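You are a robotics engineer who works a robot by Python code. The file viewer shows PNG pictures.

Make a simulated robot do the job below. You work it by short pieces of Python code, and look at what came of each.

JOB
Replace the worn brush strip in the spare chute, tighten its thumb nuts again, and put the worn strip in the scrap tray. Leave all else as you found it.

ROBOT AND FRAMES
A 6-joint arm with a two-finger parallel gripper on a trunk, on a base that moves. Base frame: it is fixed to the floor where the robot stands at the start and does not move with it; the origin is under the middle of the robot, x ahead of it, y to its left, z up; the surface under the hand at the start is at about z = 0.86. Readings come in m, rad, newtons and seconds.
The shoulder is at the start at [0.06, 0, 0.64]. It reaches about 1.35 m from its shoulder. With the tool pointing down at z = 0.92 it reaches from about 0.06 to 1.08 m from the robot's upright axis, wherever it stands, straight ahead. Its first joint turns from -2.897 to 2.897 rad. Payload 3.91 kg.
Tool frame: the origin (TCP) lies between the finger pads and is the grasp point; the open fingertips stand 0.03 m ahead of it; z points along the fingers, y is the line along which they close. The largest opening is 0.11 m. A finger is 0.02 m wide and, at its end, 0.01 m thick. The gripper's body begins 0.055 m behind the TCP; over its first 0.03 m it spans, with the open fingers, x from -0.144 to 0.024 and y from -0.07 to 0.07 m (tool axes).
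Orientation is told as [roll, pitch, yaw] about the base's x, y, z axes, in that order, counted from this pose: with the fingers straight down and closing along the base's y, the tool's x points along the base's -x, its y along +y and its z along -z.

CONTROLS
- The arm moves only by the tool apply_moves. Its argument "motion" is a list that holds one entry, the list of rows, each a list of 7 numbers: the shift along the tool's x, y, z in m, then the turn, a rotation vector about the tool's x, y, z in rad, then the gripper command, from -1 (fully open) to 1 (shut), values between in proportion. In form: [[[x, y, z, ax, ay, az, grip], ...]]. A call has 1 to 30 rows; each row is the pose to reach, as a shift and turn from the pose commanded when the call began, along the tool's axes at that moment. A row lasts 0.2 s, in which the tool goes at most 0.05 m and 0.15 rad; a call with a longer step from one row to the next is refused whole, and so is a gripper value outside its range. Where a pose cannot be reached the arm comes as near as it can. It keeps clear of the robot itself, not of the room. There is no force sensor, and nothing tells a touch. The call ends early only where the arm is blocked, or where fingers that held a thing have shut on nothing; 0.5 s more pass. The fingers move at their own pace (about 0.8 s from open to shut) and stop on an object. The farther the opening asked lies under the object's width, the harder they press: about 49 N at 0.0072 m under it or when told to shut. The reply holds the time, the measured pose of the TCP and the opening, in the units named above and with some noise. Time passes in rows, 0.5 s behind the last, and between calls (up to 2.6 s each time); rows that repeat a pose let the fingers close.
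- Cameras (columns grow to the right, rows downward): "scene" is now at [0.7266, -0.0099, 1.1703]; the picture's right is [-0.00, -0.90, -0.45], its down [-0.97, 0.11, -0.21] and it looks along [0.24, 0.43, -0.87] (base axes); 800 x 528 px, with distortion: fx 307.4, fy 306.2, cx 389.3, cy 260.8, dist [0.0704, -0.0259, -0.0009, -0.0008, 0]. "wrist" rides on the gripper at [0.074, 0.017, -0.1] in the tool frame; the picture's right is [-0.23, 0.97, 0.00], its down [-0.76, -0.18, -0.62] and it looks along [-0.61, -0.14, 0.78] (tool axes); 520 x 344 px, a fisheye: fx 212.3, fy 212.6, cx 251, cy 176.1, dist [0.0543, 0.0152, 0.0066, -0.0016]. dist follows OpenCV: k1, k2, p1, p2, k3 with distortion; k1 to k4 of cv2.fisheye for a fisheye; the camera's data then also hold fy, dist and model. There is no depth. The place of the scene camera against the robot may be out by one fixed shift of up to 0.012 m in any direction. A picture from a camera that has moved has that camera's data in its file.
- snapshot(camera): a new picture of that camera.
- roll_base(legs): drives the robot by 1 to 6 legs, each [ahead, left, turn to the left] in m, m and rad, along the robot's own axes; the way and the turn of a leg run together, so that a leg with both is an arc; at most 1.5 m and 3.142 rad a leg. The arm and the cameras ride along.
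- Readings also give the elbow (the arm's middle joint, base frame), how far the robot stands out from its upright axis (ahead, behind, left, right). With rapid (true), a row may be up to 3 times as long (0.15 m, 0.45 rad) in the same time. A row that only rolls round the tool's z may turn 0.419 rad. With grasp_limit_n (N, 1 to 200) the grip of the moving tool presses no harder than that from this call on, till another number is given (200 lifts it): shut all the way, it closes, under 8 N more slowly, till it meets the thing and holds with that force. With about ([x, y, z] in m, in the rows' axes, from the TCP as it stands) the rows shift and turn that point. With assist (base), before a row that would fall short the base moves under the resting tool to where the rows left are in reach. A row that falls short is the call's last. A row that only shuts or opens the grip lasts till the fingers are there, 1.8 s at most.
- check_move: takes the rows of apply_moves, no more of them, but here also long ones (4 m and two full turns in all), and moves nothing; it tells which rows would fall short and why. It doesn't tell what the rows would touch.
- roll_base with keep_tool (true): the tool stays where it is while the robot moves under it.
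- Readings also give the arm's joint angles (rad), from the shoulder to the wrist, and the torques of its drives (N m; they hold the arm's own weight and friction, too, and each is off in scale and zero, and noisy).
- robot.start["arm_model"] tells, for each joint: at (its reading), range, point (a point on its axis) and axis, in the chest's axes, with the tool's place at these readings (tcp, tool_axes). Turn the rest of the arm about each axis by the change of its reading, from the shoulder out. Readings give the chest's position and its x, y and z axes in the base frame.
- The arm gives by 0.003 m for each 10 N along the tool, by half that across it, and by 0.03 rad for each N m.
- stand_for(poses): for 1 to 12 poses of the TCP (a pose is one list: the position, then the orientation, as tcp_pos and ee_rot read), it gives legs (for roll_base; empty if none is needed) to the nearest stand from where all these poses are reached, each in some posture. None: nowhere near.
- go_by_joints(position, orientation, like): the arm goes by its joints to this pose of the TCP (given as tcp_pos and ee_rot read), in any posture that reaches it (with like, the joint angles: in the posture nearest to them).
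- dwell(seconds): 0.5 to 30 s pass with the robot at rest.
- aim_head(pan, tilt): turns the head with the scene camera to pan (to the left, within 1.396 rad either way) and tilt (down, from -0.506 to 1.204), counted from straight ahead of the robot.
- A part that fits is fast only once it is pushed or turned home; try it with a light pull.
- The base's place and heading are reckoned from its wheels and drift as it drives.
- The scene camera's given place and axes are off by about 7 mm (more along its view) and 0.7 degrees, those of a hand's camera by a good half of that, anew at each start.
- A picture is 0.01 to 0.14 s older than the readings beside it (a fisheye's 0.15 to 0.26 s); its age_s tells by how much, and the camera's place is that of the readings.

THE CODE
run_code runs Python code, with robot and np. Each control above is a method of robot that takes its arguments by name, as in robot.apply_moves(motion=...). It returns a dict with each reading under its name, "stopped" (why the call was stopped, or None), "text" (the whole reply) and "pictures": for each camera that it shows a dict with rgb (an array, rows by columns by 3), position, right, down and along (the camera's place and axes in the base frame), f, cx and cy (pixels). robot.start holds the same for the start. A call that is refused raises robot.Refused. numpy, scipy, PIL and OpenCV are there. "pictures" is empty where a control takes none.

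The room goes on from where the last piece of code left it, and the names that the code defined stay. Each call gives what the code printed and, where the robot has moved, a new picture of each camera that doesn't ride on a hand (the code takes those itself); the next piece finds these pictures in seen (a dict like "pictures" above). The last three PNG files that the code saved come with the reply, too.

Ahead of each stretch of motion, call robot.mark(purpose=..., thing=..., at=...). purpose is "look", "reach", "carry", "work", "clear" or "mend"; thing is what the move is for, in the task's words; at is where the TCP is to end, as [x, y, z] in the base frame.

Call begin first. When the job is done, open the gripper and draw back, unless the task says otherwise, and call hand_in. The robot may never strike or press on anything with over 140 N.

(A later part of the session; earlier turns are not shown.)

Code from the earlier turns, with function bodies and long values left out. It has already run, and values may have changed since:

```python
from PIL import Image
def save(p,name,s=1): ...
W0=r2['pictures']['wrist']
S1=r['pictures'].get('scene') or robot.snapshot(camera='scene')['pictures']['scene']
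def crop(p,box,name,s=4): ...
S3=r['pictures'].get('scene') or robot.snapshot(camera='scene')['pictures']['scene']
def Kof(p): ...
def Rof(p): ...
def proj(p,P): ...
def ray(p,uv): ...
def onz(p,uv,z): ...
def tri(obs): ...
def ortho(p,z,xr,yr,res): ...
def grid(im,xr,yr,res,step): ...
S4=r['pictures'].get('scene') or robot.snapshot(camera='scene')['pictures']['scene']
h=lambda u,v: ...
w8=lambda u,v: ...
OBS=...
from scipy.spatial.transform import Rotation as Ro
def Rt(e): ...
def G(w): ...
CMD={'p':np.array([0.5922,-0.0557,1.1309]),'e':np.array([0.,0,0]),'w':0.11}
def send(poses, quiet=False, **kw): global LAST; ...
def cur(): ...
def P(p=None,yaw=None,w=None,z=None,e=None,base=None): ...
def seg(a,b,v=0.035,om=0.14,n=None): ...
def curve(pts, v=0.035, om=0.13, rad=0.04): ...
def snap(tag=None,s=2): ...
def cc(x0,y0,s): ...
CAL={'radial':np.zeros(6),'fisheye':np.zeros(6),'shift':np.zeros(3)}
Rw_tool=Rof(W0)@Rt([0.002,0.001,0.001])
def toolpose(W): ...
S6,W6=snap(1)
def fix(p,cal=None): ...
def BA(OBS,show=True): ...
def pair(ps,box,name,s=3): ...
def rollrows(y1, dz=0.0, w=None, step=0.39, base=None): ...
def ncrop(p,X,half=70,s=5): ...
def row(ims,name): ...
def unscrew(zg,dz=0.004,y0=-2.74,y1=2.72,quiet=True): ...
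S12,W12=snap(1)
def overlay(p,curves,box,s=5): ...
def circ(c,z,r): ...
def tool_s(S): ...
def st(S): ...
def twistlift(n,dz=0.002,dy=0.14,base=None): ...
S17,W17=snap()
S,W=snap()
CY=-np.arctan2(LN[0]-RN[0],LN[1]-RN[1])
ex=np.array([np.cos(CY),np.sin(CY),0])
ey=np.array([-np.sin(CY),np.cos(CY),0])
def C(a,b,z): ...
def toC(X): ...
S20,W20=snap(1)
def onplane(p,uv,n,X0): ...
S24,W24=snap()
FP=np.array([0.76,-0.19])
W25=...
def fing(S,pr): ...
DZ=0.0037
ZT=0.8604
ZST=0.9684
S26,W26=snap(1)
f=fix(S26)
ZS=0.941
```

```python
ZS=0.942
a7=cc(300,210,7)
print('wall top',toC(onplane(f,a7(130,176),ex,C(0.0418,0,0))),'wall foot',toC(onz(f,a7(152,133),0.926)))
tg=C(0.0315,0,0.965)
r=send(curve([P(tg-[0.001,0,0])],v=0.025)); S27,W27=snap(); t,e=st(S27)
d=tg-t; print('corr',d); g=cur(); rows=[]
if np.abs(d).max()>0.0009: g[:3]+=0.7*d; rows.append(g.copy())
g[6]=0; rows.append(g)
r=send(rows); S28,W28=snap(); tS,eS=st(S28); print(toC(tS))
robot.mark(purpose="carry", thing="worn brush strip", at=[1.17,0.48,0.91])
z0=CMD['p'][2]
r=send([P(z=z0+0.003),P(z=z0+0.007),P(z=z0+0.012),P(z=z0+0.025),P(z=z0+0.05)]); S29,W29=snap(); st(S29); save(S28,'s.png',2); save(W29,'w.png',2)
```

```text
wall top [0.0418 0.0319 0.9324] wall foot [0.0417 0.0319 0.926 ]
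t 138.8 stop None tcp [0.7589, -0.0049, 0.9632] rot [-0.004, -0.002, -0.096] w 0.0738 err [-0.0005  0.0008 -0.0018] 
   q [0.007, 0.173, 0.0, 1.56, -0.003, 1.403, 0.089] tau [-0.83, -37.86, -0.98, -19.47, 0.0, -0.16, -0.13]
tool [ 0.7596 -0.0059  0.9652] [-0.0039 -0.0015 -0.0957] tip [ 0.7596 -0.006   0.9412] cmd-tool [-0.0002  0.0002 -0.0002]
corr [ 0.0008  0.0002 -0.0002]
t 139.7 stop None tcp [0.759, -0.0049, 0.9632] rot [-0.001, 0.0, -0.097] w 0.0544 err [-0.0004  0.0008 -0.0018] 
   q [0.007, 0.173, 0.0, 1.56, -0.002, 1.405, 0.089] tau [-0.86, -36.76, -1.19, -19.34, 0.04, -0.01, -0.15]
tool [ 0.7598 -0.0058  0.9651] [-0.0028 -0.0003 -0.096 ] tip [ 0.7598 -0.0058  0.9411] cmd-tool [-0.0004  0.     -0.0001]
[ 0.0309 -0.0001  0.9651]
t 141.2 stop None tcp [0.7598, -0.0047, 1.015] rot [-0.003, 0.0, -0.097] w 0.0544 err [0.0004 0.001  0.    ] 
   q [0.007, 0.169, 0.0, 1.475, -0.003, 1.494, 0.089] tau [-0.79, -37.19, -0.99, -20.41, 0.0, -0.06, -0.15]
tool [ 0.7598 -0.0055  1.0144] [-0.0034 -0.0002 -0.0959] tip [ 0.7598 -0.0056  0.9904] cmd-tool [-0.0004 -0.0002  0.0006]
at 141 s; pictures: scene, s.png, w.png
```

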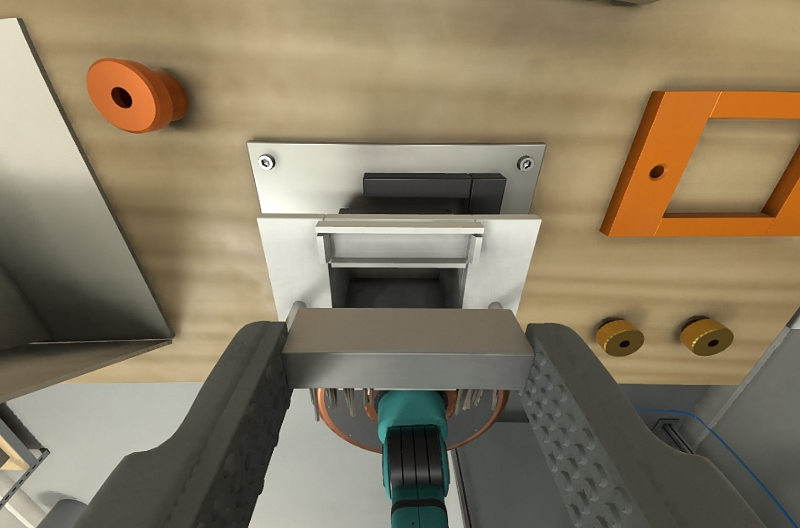

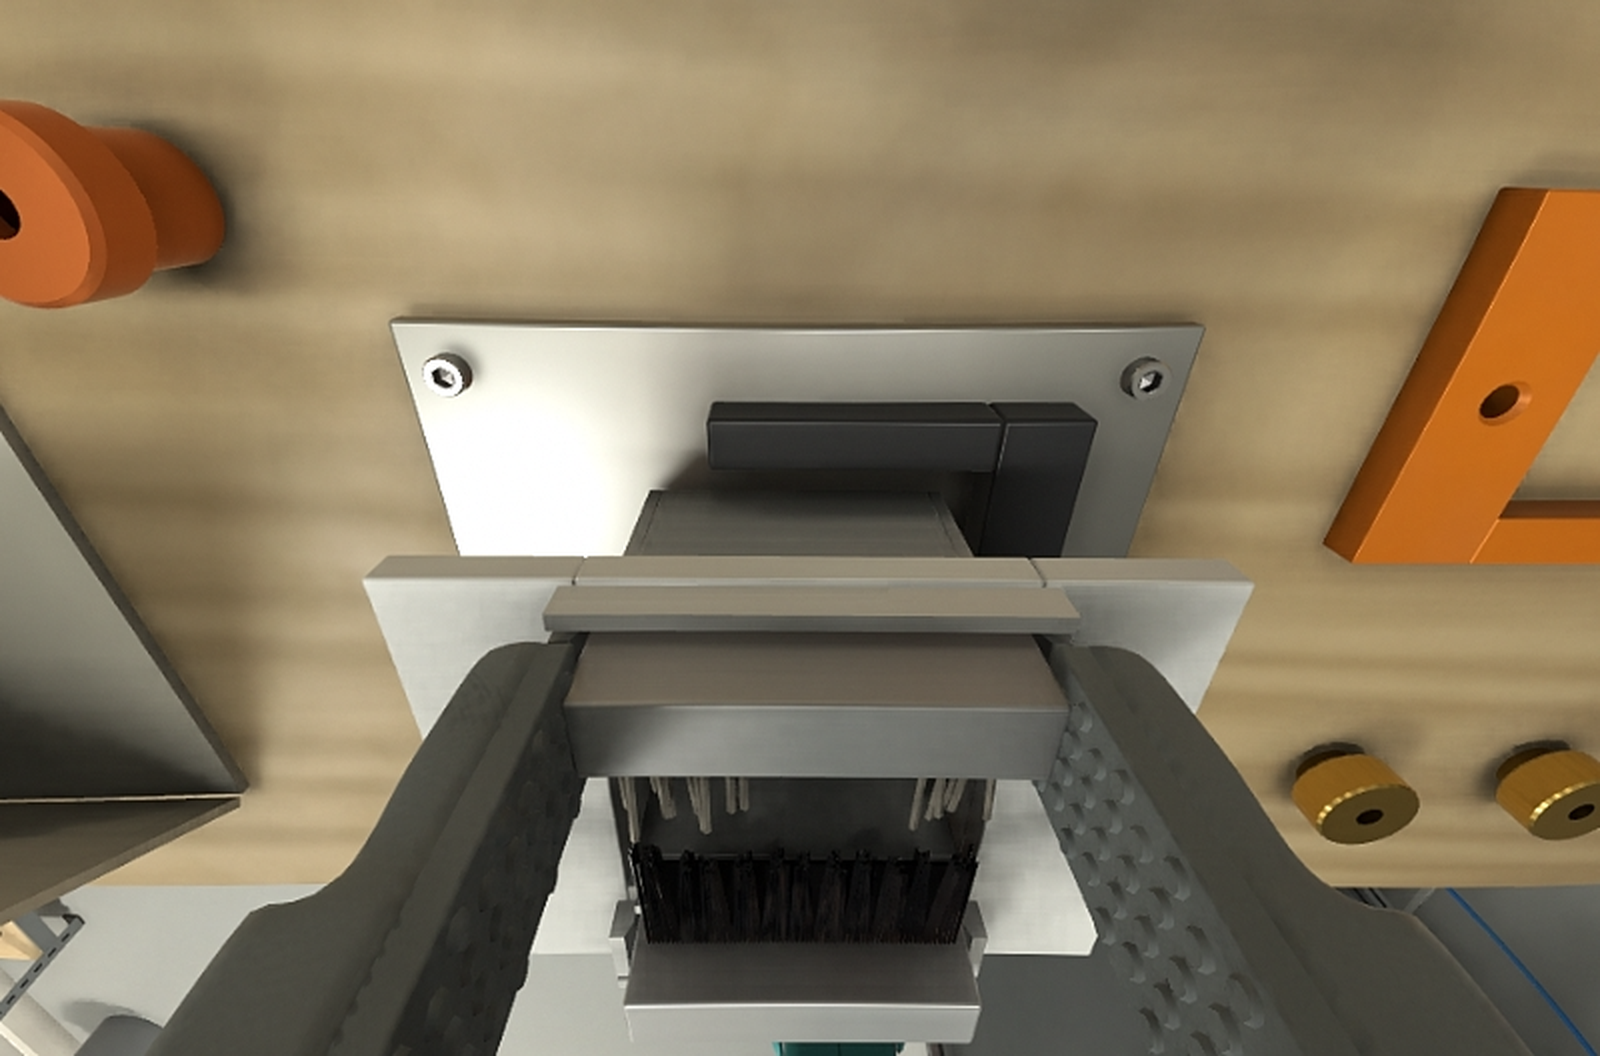

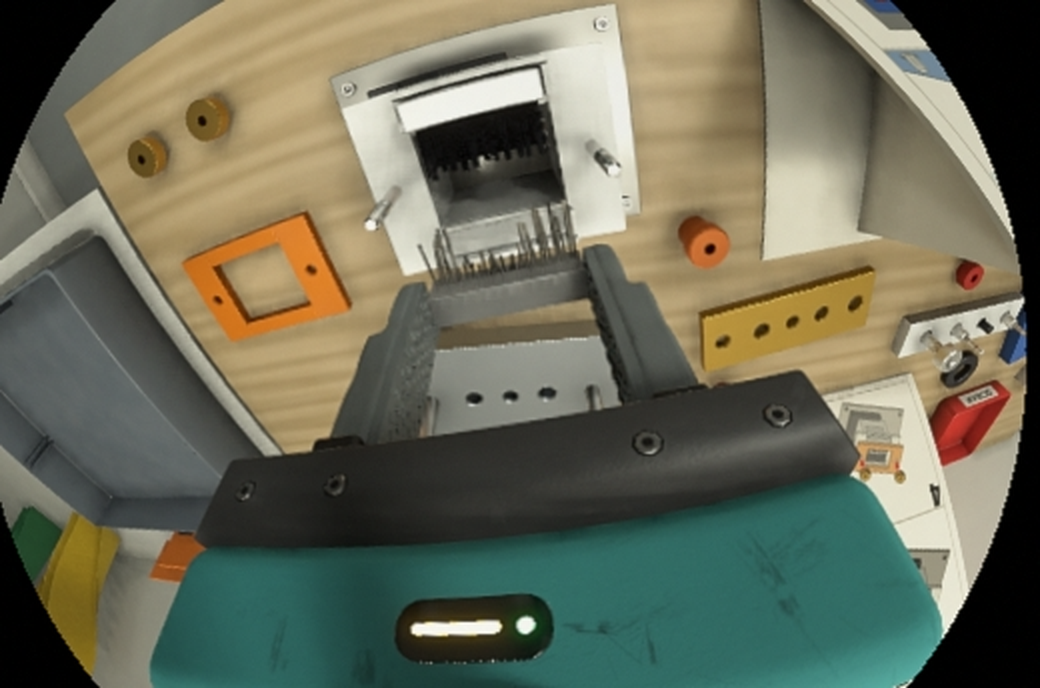

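```python
def check(poses):
    Rc=Rt(CMD['e']); rows=[]
    for q in poses:
        rows.append([*map(float,Rc.T@(q[:3]-CMD['p'])),*map(float,Ro.from_matrix(Rc.T@Rt(q[3:6])).as_rotvec()),G(q[6])])
    return robot.check_move(motion=[rows])['text']
rows=curve([P([0.76,0.0,1.21]),P([0.77,0.33,1.21],yaw=0.1)],v=0.045,rad=0.05)
c=check(rows); print(c)
if 'every row' in c:
    r=send(rows); S30,W30=snap(); st(S30)
    r=robot.aim_head(pan=0.0,tilt=-0.3); LAST=r
    S31,W31=snap(); save(S30,'a.png',2); save(S31,'s.png',2); save(W31,'w.png',2)
```

```text
every row is in reach
t 145.0 stop None tcp [0.7706, 0.3284, 1.2114] rot [-0.004, -0.004, 0.095] w 0.0544 err [ 0.0006 -0.0016  0.0014] 
   q [-0.435, 0.438, 0.0, 0.717, -0.005, 1.979, 0.337] tau [-0.51, -50.36, -0.91, -16.53, -0.04, -0.14, -0.15]
tool [0.7705 0.3288 1.211 ] [-0.0034 -0.0031  0.0965] tip [0.7705 0.3287 1.187 ] cmd-tool [-0.0005  0.0012 -0.001 ]
at 147 s; pictures: scene, a.png, s.png, w.png
```

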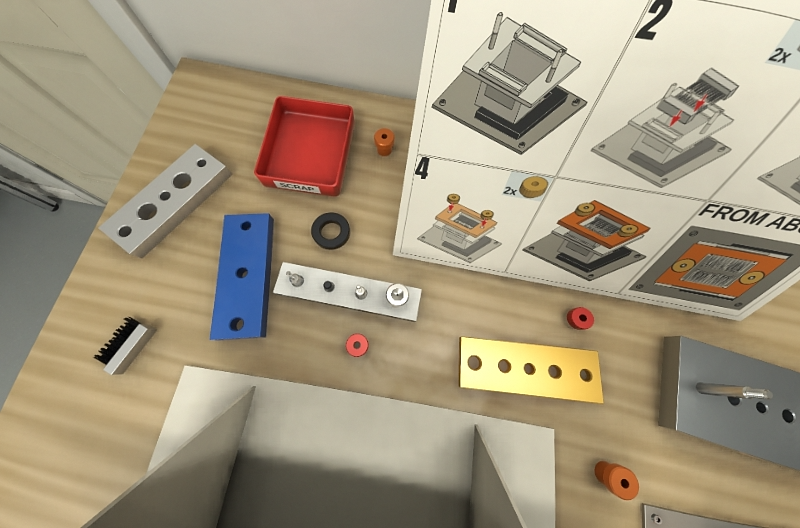

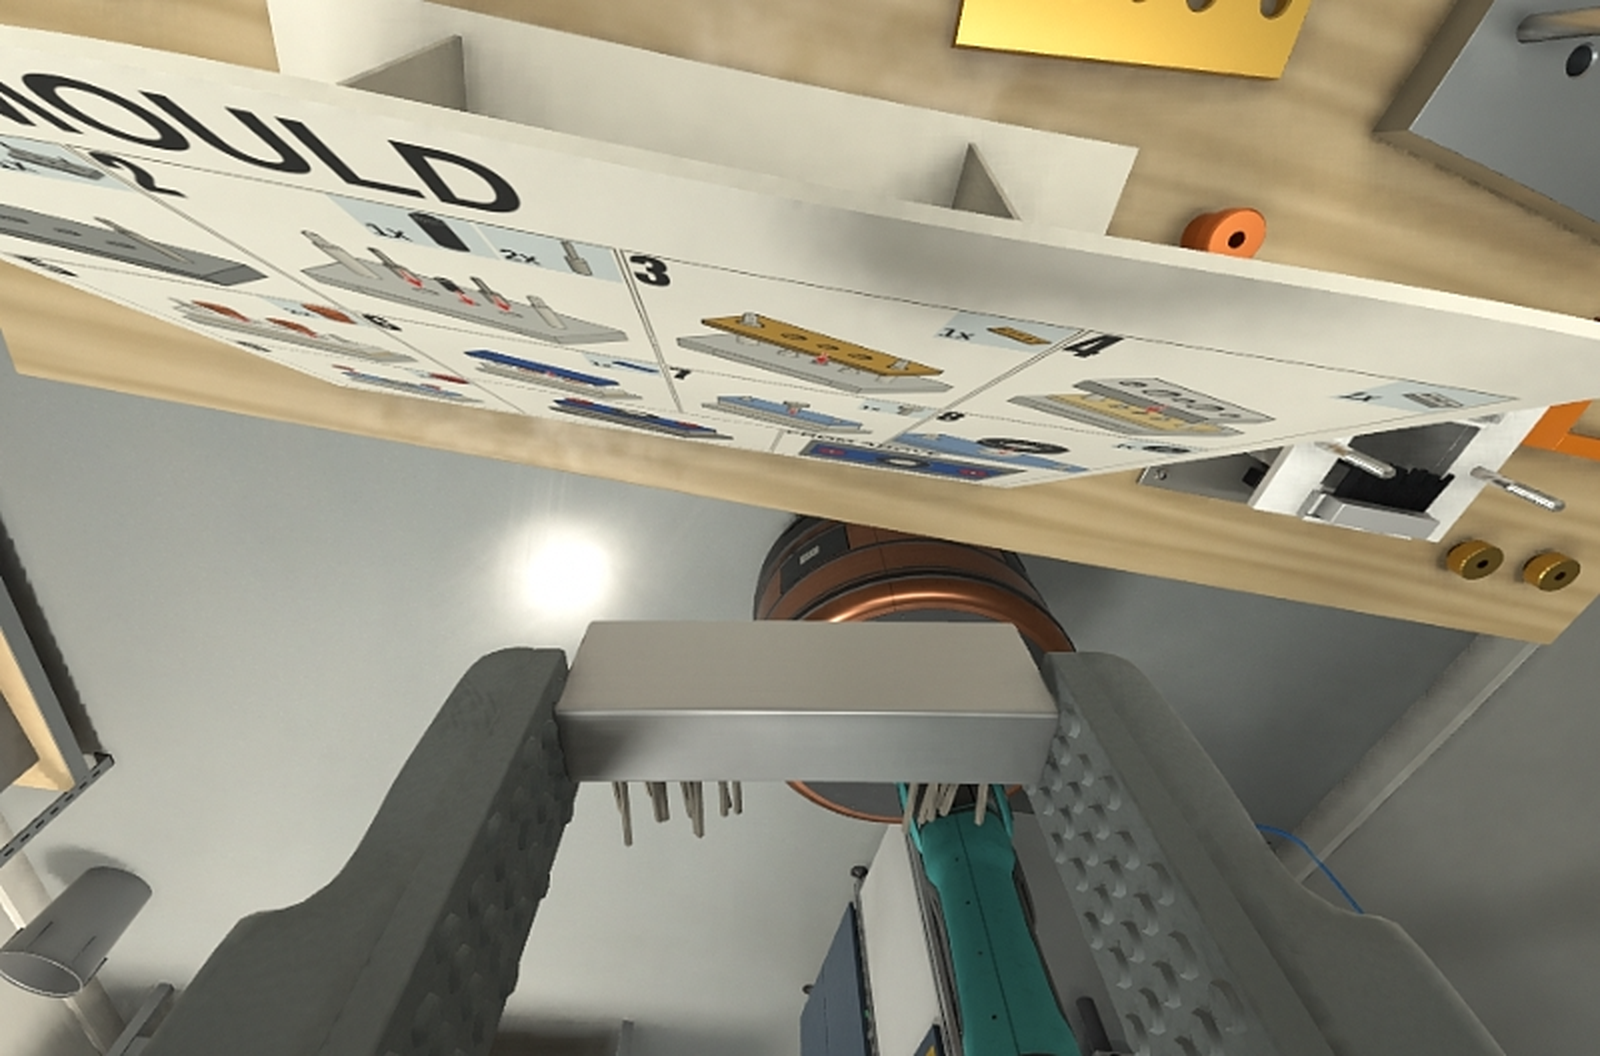

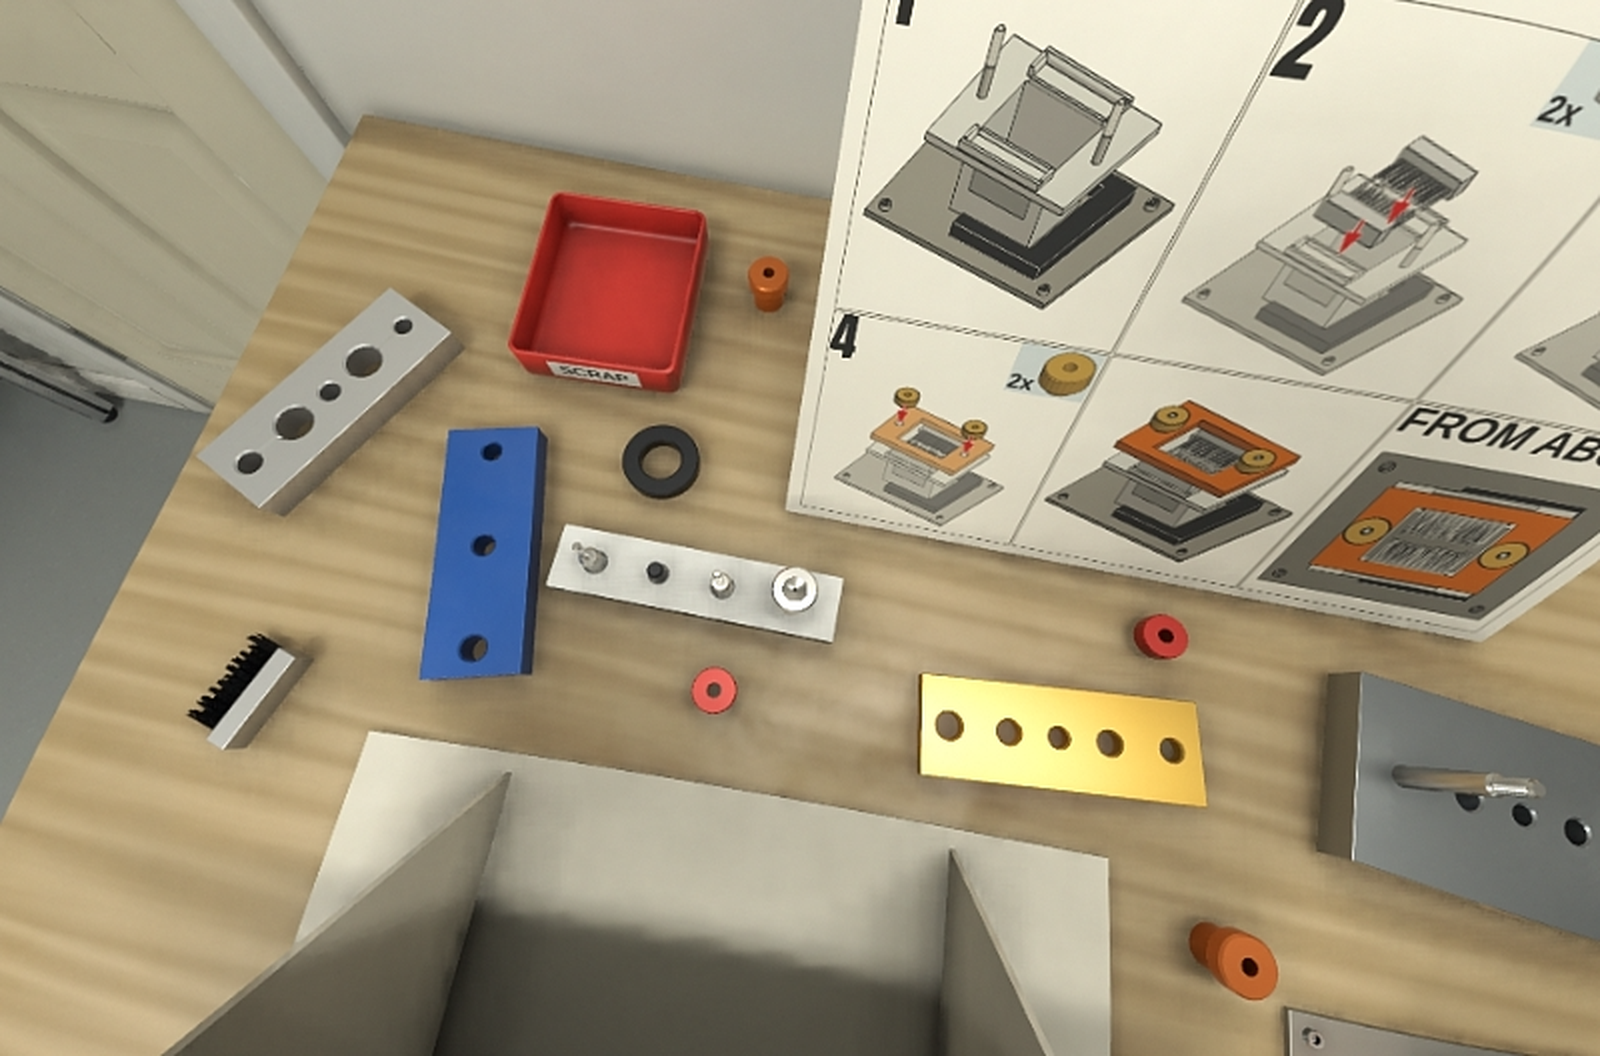

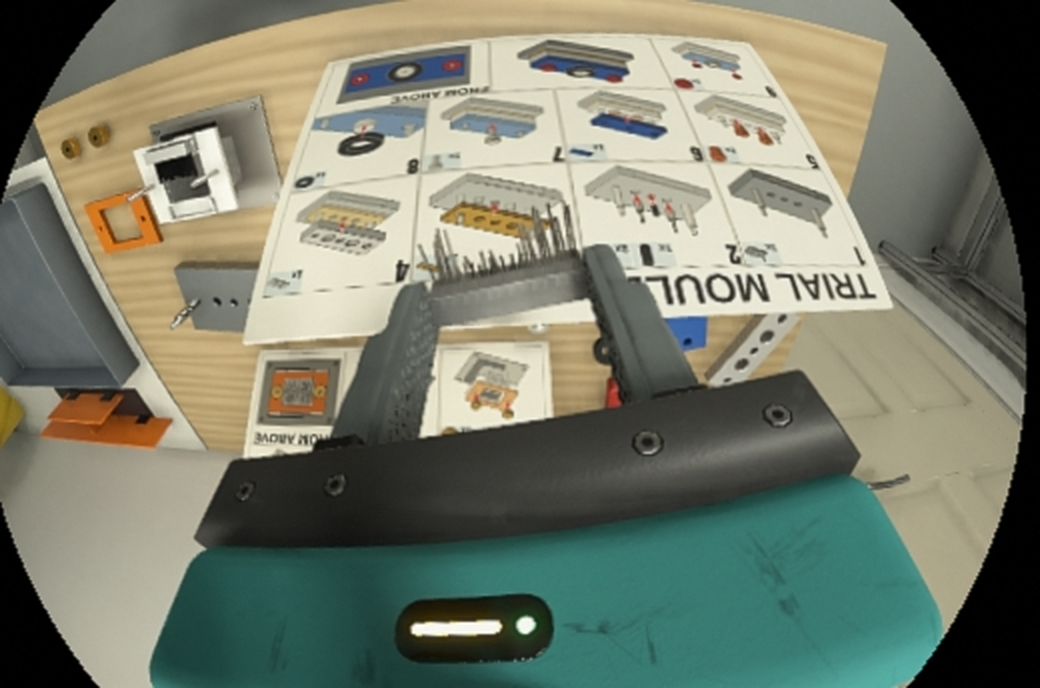

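```python
f=fix(S31)
def T(obs):
    X,e=tri([(fix(p),uv) for p,uv in obs]); return X,np.abs(e).max()
print('trayNL',T(OBS['trayNL']+[(S31,h(510,347))]))
print('trayFL',T(OBS['trayFL']+[(S31,h(553,195))]))
print('tblFL',T(OBS['tblFL']+[(S31,h(365,115))]))
print('tblNL',T(OBS['tblNL']+[(S30,h(15,372)),(W31,h(887,44))]))
print('b1topL',T([(S3,h(703,477)),(W31,h(892,307))]))
print('b1topR',T(OBS['b1top']+[(W31,h(243,342))]))
print('b1botL',onz(fix(W31),h(751,42),0.863))
print('b2botL',onz(f,h(786,511),0.865),'b2botR',onz(f,h(1483,641),0.865))
print('foot',onz(f,h(370,732),0.864),onz(f,h(1108,858),0.864))
for uv in ((510,347),(553,195),(707,211),(682,373)): print('tray top',onz(f,h(*uv),0.895))
for uv in ((526,370),(678,391)): print('tray bot',onz(f,h(*uv),ZT))
ns=[onz(f,h(*uv),ZT+0.016) for uv in ((279,647),(296,656),(222,749),(206,739))]; print(np.array(ns))
for uv in ((390,289),(451,332),(258,508),(198,457)): print('alu',onz(f,h(*uv),0.885))
print('orange2',onz(f,h(768,272),0.889))
B2=onz(f,h(786,511),0.865)
print('b2 top-left',onplane(fix(S1),h(305,53),ey,B2))
print(robot.stand_for(poses=[[1.175,0.48,0.91,0,0,0],[0.92,0.62,0.9,0,0,0]]))
crop(S31,(70,290,190,400),'a.png',8)
xr=(-1.2,1.6);yr=(-1.0,2.4)
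o=np.zeros_like(ortho(S3,0,xr,yr,0.003))
for p in (W0,S3,S30,S4):
    q=ortho(fix(p),0,xr,yr,0.003); m=q.sum(2)>0; o[m]=q[m]
row([Image.fromarray(grid(ortho(fix(p),0,xr,yr,0.004),xr,yr,0.004,0.25)) for p in (S3,S30)],'b.png')
```

```text
trayNL (array([1.1233, 0.5398, 0.8901]), np.float64(0.5))
trayFL (array([1.2469, 0.5346, 0.8911]), np.float64(1.4))
tblFL (array([1.327 , 0.7061, 0.8622]), np.float64(0.7))
tblNL (array([0.6739, 0.7756, 0.8586]), np.float64(0.8))
b1topL (array([0.8391, 0.5771, 1.1253]), np.float64(0.5))
b1topR (array([0.8156, 0.159 , 1.1253]), np.float64(1.9))
b1botL [0.6872 0.5906 0.863 ]
b2botL [1.0382 0.3509 0.865 ] b2botR [ 0.9989 -0.0692  0.865 ]
foot [0.881  0.5746 0.864 ] [0.8568 0.1562 0.864 ]
tray top [1.1204 0.5373 0.895 ]
tray top [1.241  0.5332 0.895 ]
tray top [1.241  0.4263 0.895 ]
tray top [1.1145 0.426  0.895 ]
tray bot [1.1241 0.5414 0.8604]
tray bot [1.1199 0.4346 0.8604]
[[0.9227 0.6307 0.8764]
 [0.9186 0.6198 0.8764]
 [0.8669 0.6417 0.8764]
 [0.8712 0.6519 0.8764]]
alu [1.16   0.6295 0.885 ]
alu [1.1327 0.5826 0.885 ]
alu [1.0008 0.6628 0.885 ]
alu [1.0288 0.7079 0.885 ]
orange2 [1.2013 0.3797 0.889 ]
b2 top-left [1.1881 0.3369 1.1268]
{'stopped': None, 'text': 'legs: [[0.375, 0.225, 0.0]]', 'legs': [[0.375, 0.225, 0.0]], 'pictures': {}}
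at 147 s; pictures: scene, a.png, b.png
```

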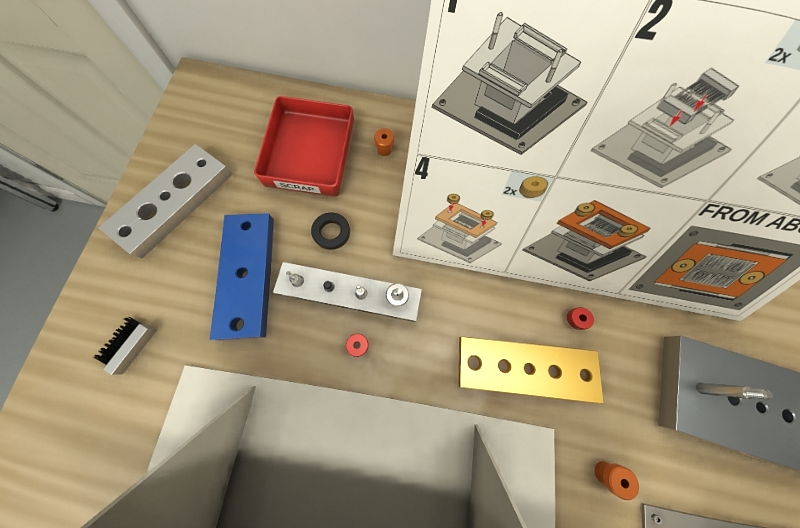

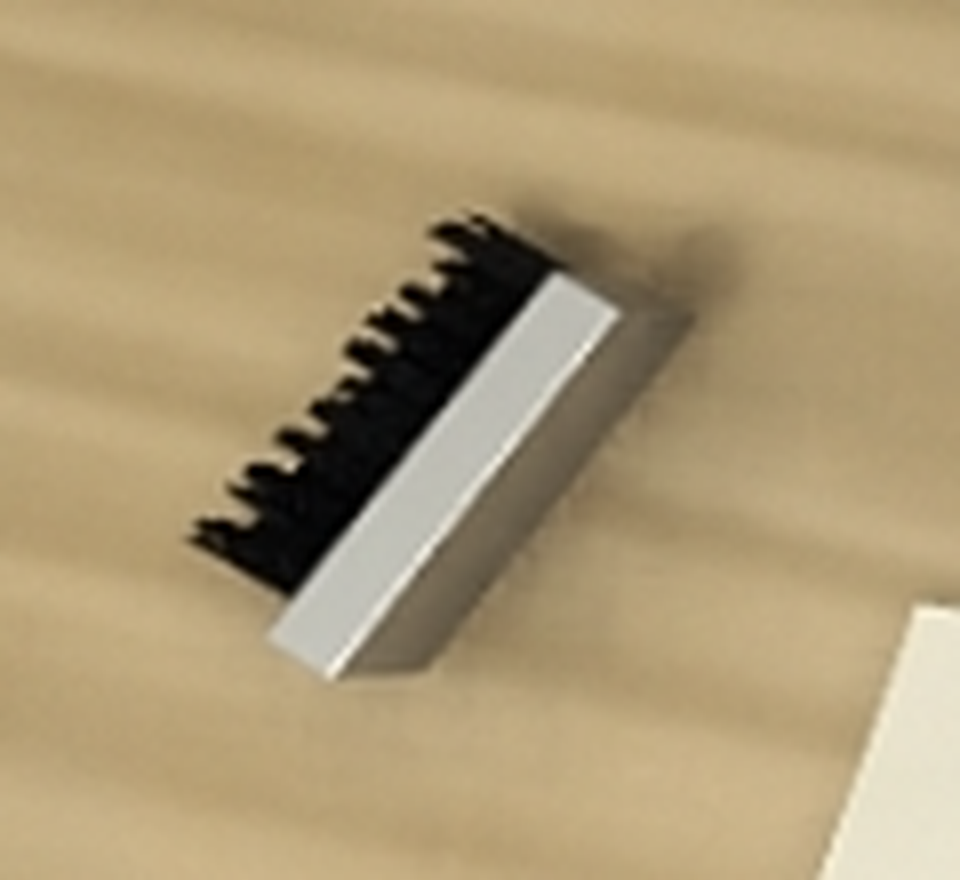

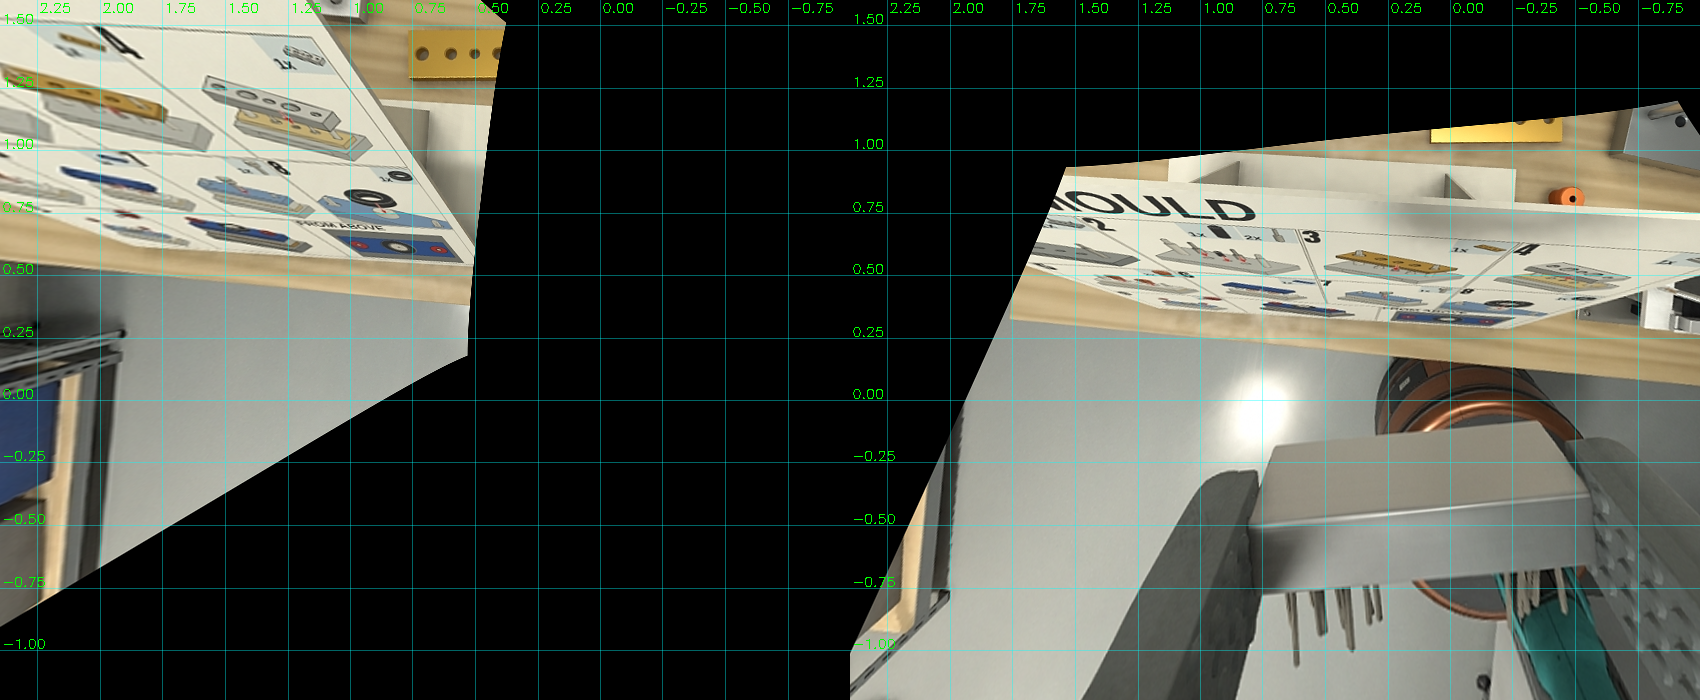

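```python
def leg_to(x,y,th):
    x0,y0,h0=LAST['robot x, y, heading']; d=np.array([x-x0,y-y0]); a=th-h0
    c,s=np.cos(-h0-a/2),np.sin(-h0-a/2); v=np.array([[c,-s],[s,c]])@d/np.sinc(a/2/np.pi)
    return [float(v[0]),float(v[1]),float(a)]
lg=leg_to(0.45,1.12,-1.1); print(lg)
robot.mark(purpose="carry", thing="worn brush strip", at=[1.18,0.485,0.905])
r=robot.roll_base(legs=[lg]); LAST=r; print(r['text'])
S32,W32=snap(1); print(toolpose(W32))
```

```text
[-0.21103047782893958, 1.2545637242323502, -1.102]
time: 153.0
tcp_pos: [1.1151, 0.6542, 1.2113]
ee_rot: [-0.003, -0.002, -0.939]
grip_width: 0.0544
joint angles: [-0.435, 0.438, 0.0, 0.717, -0.005, 1.979, 0.337]
joint torques: [-1.3, -50.42, -0.67, -17.09, -0.06, -0.23, -0.13]
elbow: [0.7146, 0.9324, 1.1556]
robot x, y, heading: [0.4424, 1.15, -1.039]
stands out: [0.923, 0.305, 0.392, 0.305]
chest position: [0.4745, 1.0961, 0.6399]
chest axes: [[0.5082, -0.8612, -0.0045], [0.8612, 0.5082, -0.0016], [0.0037, -0.0031, 1.0]]
head pan, tilt: [0.002, -0.298]
cut short: leg 1
(array([1.1161, 0.6534, 1.2097]), array([-0.0012, -0.0018, -0.9419]))
at 153 s; pictures: scene, s.png, w.png
```

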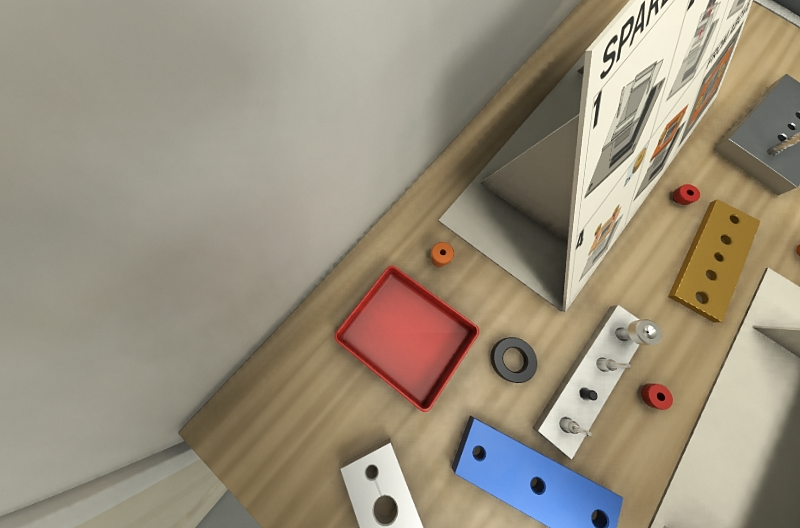

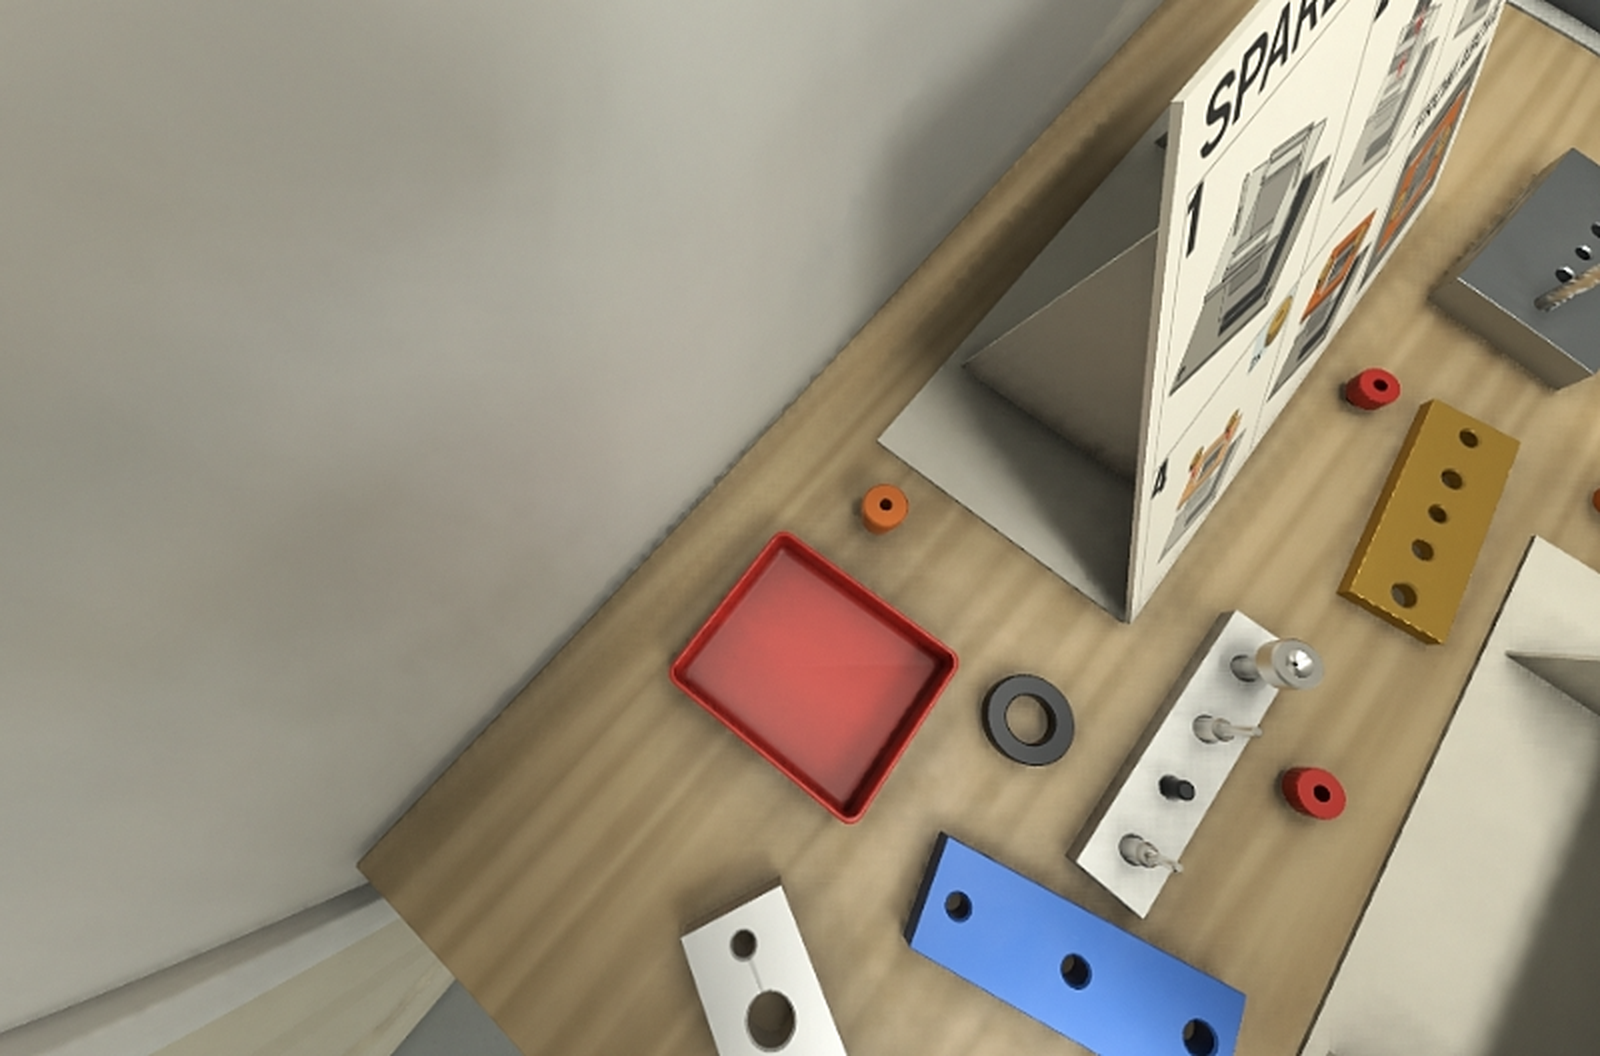

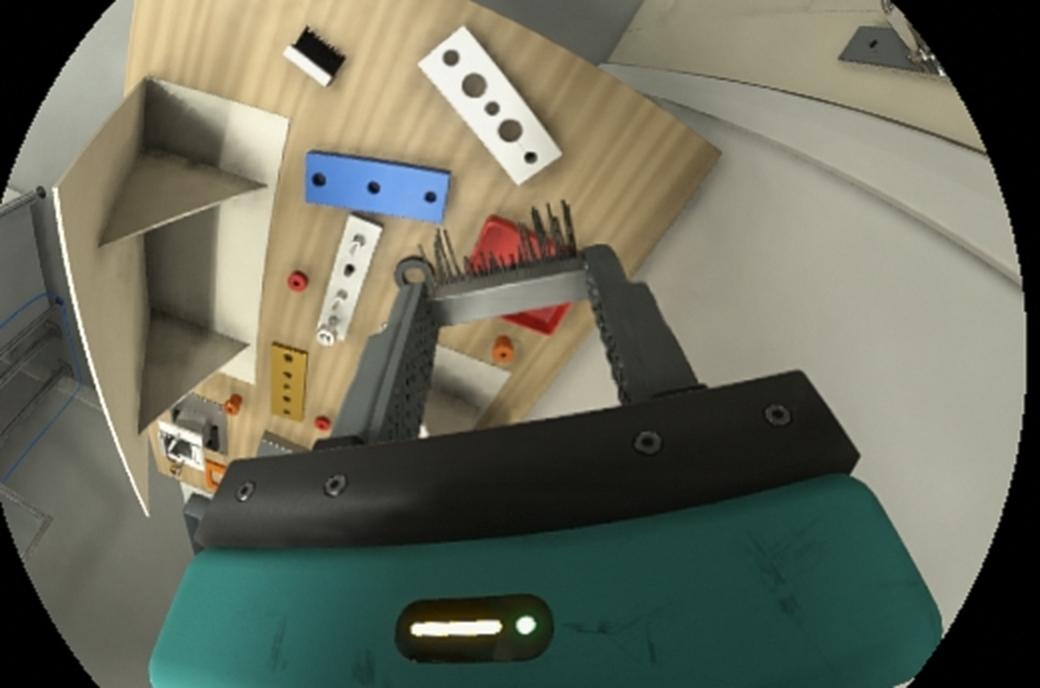

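```python
print(r['stopped'])
f=fix(S32); fw=fix(W32)
tr=np.array([onz(f,h(*uv),0.894) for uv in ((851,825),(668,672),(780,530),(960,661))]); print(tr,tr.mean(0))
old={'tblFL':(1.327,0.7061),'foot1R':(0.8568,0.1562),'orange2':(1.2013,0.3797),'y1':onz(fix(S31),h(948,725),0.869)[:2]}
new={'tblFL':onz(f,h(357,864),ZT),'foot1R':onz(f,h(1535,536),0.864),'orange2':onz(f,h(885,504),0.889),'y1':onz(f,h(1404,595),0.869)}
def rigid(A,B):
    A=np.array(A)[:,:2];B=np.array(B)[:,:2]; a=A-A.mean(0); b=B-B.mean(0)
    th=np.arctan2((a[:,0]*b[:,1]-a[:,1]*b[:,0]).sum(),(a*b).sum()); R=np.array([[np.cos(th),-np.sin(th)],[np.sin(th),np.cos(th)]])
    t=B.mean(0)-R@A.mean(0); print('th',th,'res',np.abs(A@R.T+t-B).max()); return (lambda X:R@np.asarray(X)[:2]+t),th
M1,th1=rigid([old[k] for k in old],[new[k] for k in old])
print('b1 top-left',M1([0.842,0.577]),'wrist view',onz(fw,h(55,190),1.126))
print('b2 top-left',M1([1.188,0.337]),onz(f,h(1183,103),1.127))
print('strip',M1([0.8948,0.636]),onz(fw,h(308,65),0.8764))
print('wall',onz(f,h(357,864),ZT),onz(f,h(800,398),ZT), 'table corner',M1([0.674,0.776]))
t,e=toolpose(W32)
dh=-1.039-0.002; dh=e[2]-toolpose(W31)[1][2]
Rz=Ro.from_euler('z',dh).as_matrix()
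CMD['p']=t+Rz@(CMD['p']-toolpose(W31)[0]); CMD['e']=CMD['e']+[0,0,dh]; print(CMD)
TR=tr.mean(0)[:2]
print(check(curve([P([1.12,0.60,1.08],yaw=0.9),P([*TR,0.99],yaw=1.4),P([*TR,0.90],yaw=1.4)],om=0.145)))
```

```text
None
[[1.1365 0.5673 0.894 ]
 [1.2615 0.5641 0.894 ]
 [1.2602 0.4607 0.894 ]
 [1.1339 0.4626 0.894 ]] [1.198  0.5137 0.894 ]
th 0.02816311063633466 res 0.0026188357674439278
b1 top-left [0.8553 0.5963] wrist view [0.8554 0.5943 1.126 ]
b2 top-left [1.208  0.3661] [1.207 0.368 1.127]
strip [0.9065 0.6567] [0.9071 0.6564 0.8764]
wall [1.3382 0.7416 0.8604] [1.3115 0.3665 0.8604] table corner [0.6818 0.7904]
{'p': array([1.1163, 0.6555, 1.2102]), 'e': array([ 0.    ,  0.    , -0.9382]), 'w': np.float64(0.0)}
every row is in reach
at 153 s; pictures: scene
```

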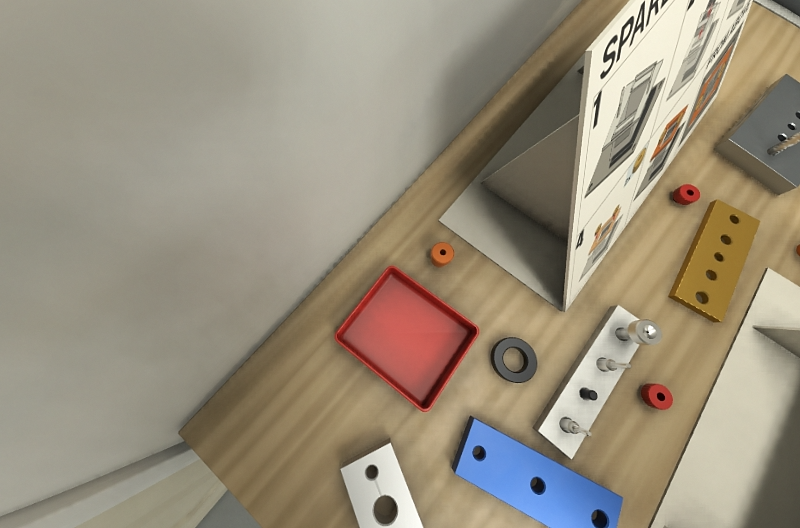

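```python
r=robot.aim_head(pan=0.0,tilt=0.5); LAST=r
TP=np.array([1.196,0.524])
robot.mark(purpose="carry", thing="worn brush strip", at=[*TP,0.903])
r=send(curve([P([1.13,0.60,1.08],yaw=0.8),P([*TP,1.0],yaw=1.45),P([*TP,0.95],yaw=1.52)],om=0.145,rad=0.03))
S33,W33=snap(1); st(S33); print(toolpose(W33), r['elbow'])
```

```text
t 158.9 stop None tcp [1.1937, 0.5213, 0.952] rot [-0.005, 0.005, 1.516] w 0.0544 err [-0.0023 -0.0027  0.002 ] 
   q [-0.363, 0.599, 0.0, 0.951, -0.002, 1.583, -2.189] tau [-0.03, -61.68, -0.88, -19.52, 0.11, 0.06, -0.18]
tool [1.1947 0.5217 0.9509] [-0.003   0.0001  1.5154] tip [1.1947 0.5217 0.9269] cmd-tool [ 0.0013  0.0023 -0.0009]
(array([1.1948, 0.5196, 0.9499]), array([-0.0001,  0.0027,  1.5147])) [0.7617, 0.8672, 1.103]
at 159 s; pictures: scene, s.png, w.png
```

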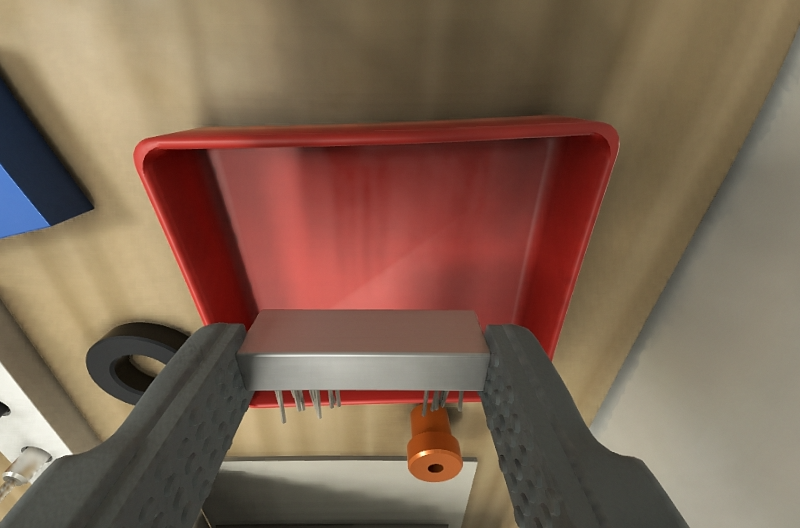

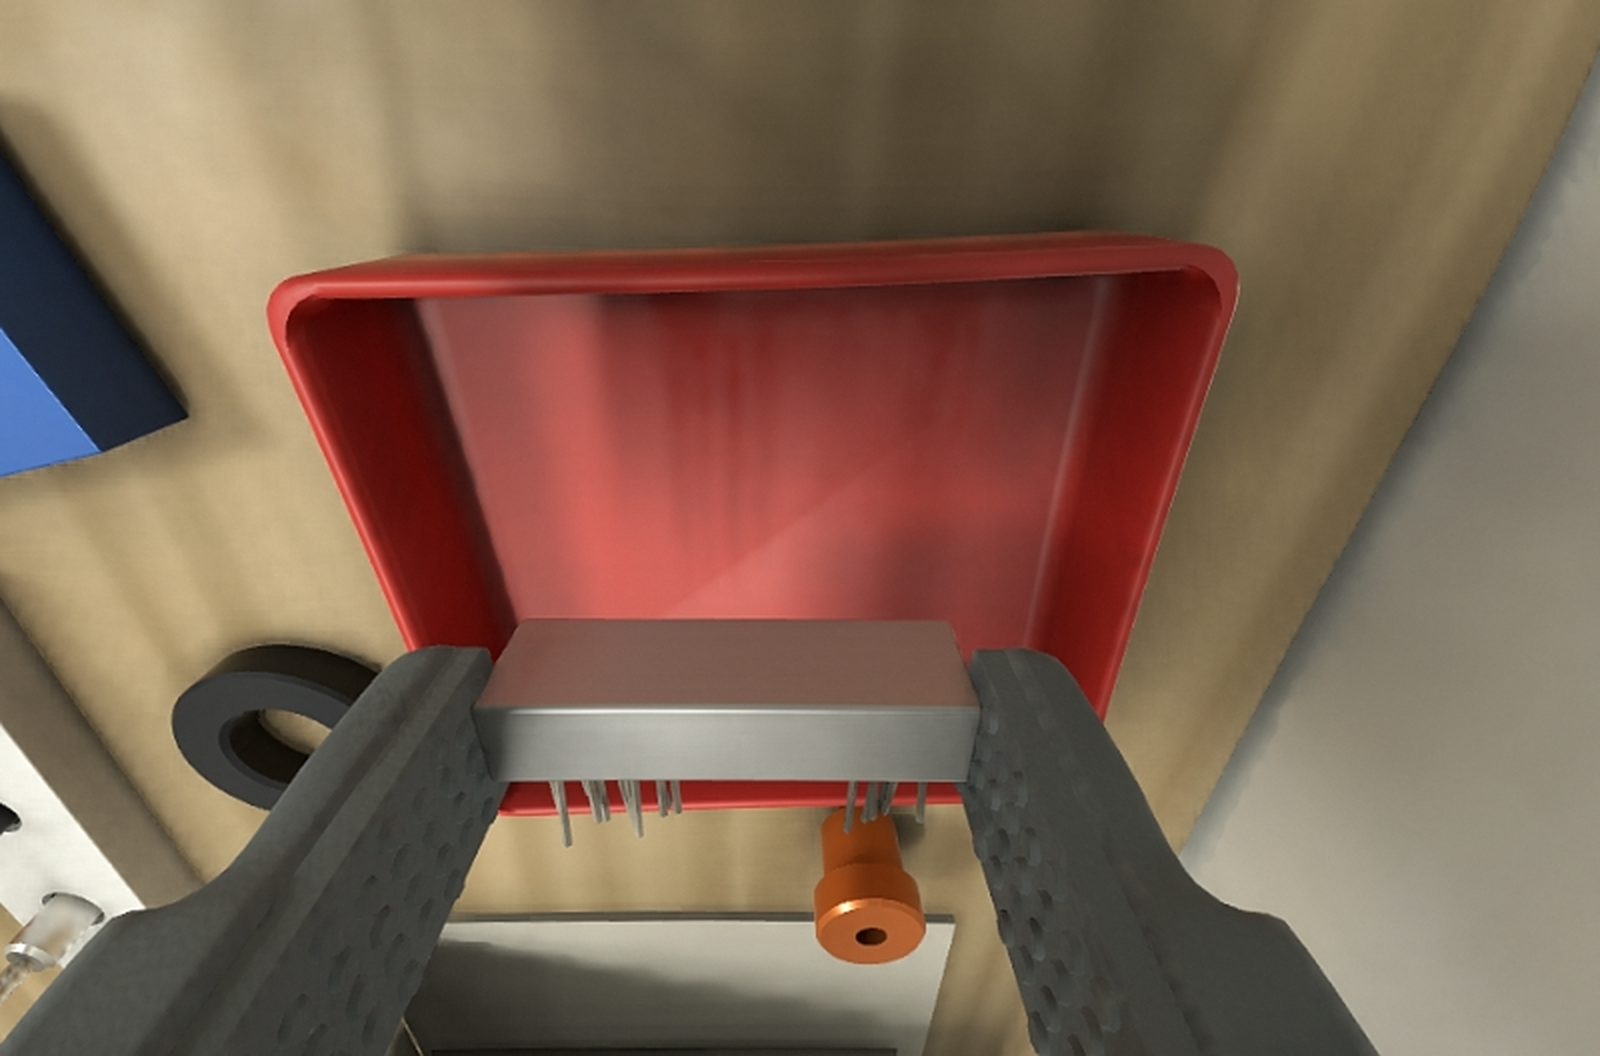

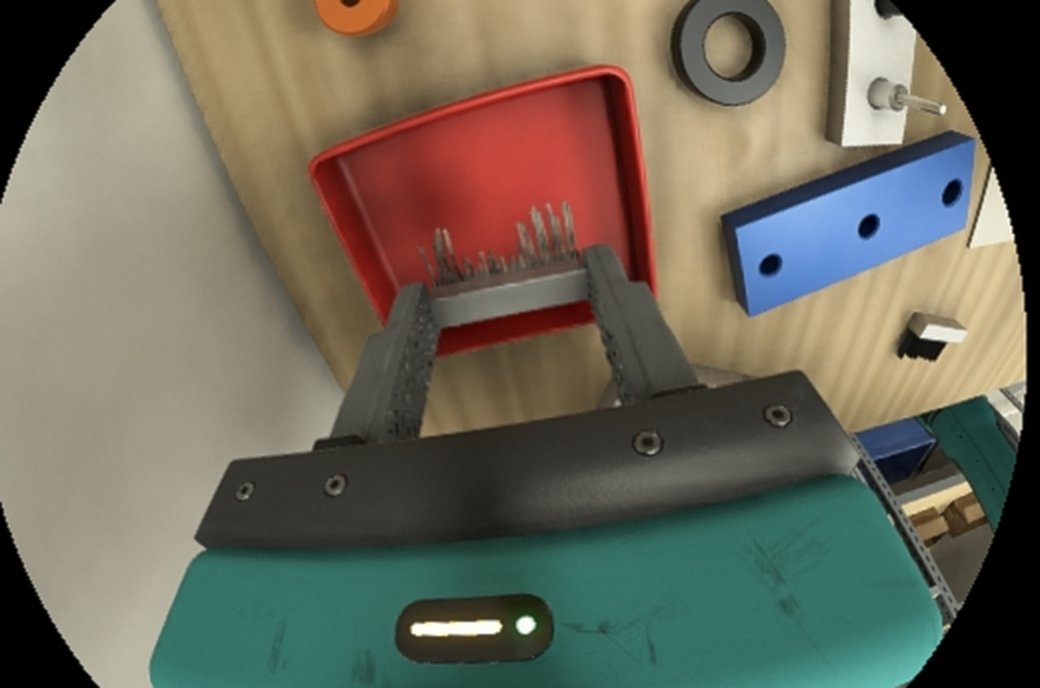

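```python
def intool(S,uv,zt_):
    tp,te=tool_s(S); Rr=Rt(te); f6=fix(S)
    d=ray(f6,uv)@Rr; o=Rr.T@(f6['position']-tp); return o+d*((zt_-o[2])/d[:,2:3])
print(intool(S28,[h(563,706),h(1068,709),h(579,775),h(1049,778)],0.0231))
print(intool(S30,[h(554,713),h(1058,714),h(570,781),h(1040,782)],0.0231))
print(intool(S33,[h(474,707),h(982,710),h(492,778),h(967,780)],0.0231))
f=fix(S33); print(onz(f,h(287,330),0.894),onz(f,h(1222,300),0.894))
CMD['p']=CMD['p']-[0.001,0.002,-0.0005]
r=send([P(TP,z=0.935),P(TP,z=0.916),P(TP,z=0.907),P(TP,z=0.9025)]); S34,W34=snap(); st(S34)
```

```text
[[-0.0057  0.0276  0.0231]
 [-0.0057 -0.0274  0.0231]
 [ 0.0054  0.0274  0.0231]
 [ 0.0053 -0.0277  0.0231]]
[[-0.0055  0.0278  0.0231]
 [-0.0058 -0.0274  0.0231]
 [ 0.0055  0.0277  0.0231]
 [ 0.0052 -0.0277  0.0231]]
[[-0.0059  0.0279  0.0231]
 [-0.0056 -0.0274  0.0231]
 [ 0.0054  0.0283  0.0231]
 [ 0.0057 -0.0274  0.0231]]
[1.139 0.563 0.894] [1.2578 0.561  0.894 ]
t 160.1 stop None tcp [1.1953, 0.5229, 0.9028] rot [-0.003, 0.005, 1.516] w 0.0544 err [-0.0007 -0.0011  0.0003] 
   q [-0.365, 0.593, 0.0, 1.045, -0.002, 1.492, -2.187] tau [-0.59, -61.82, -0.71, -19.79, 0.05, 0.07, -0.17]
tool [1.1959 0.5228 0.9035] [-0.0029 -0.0004  1.5147] tip [1.196  0.5228 0.8795] cmd-tool [ 0.0001  0.0012 -0.001 ]
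at 160 s; pictures: scene
```

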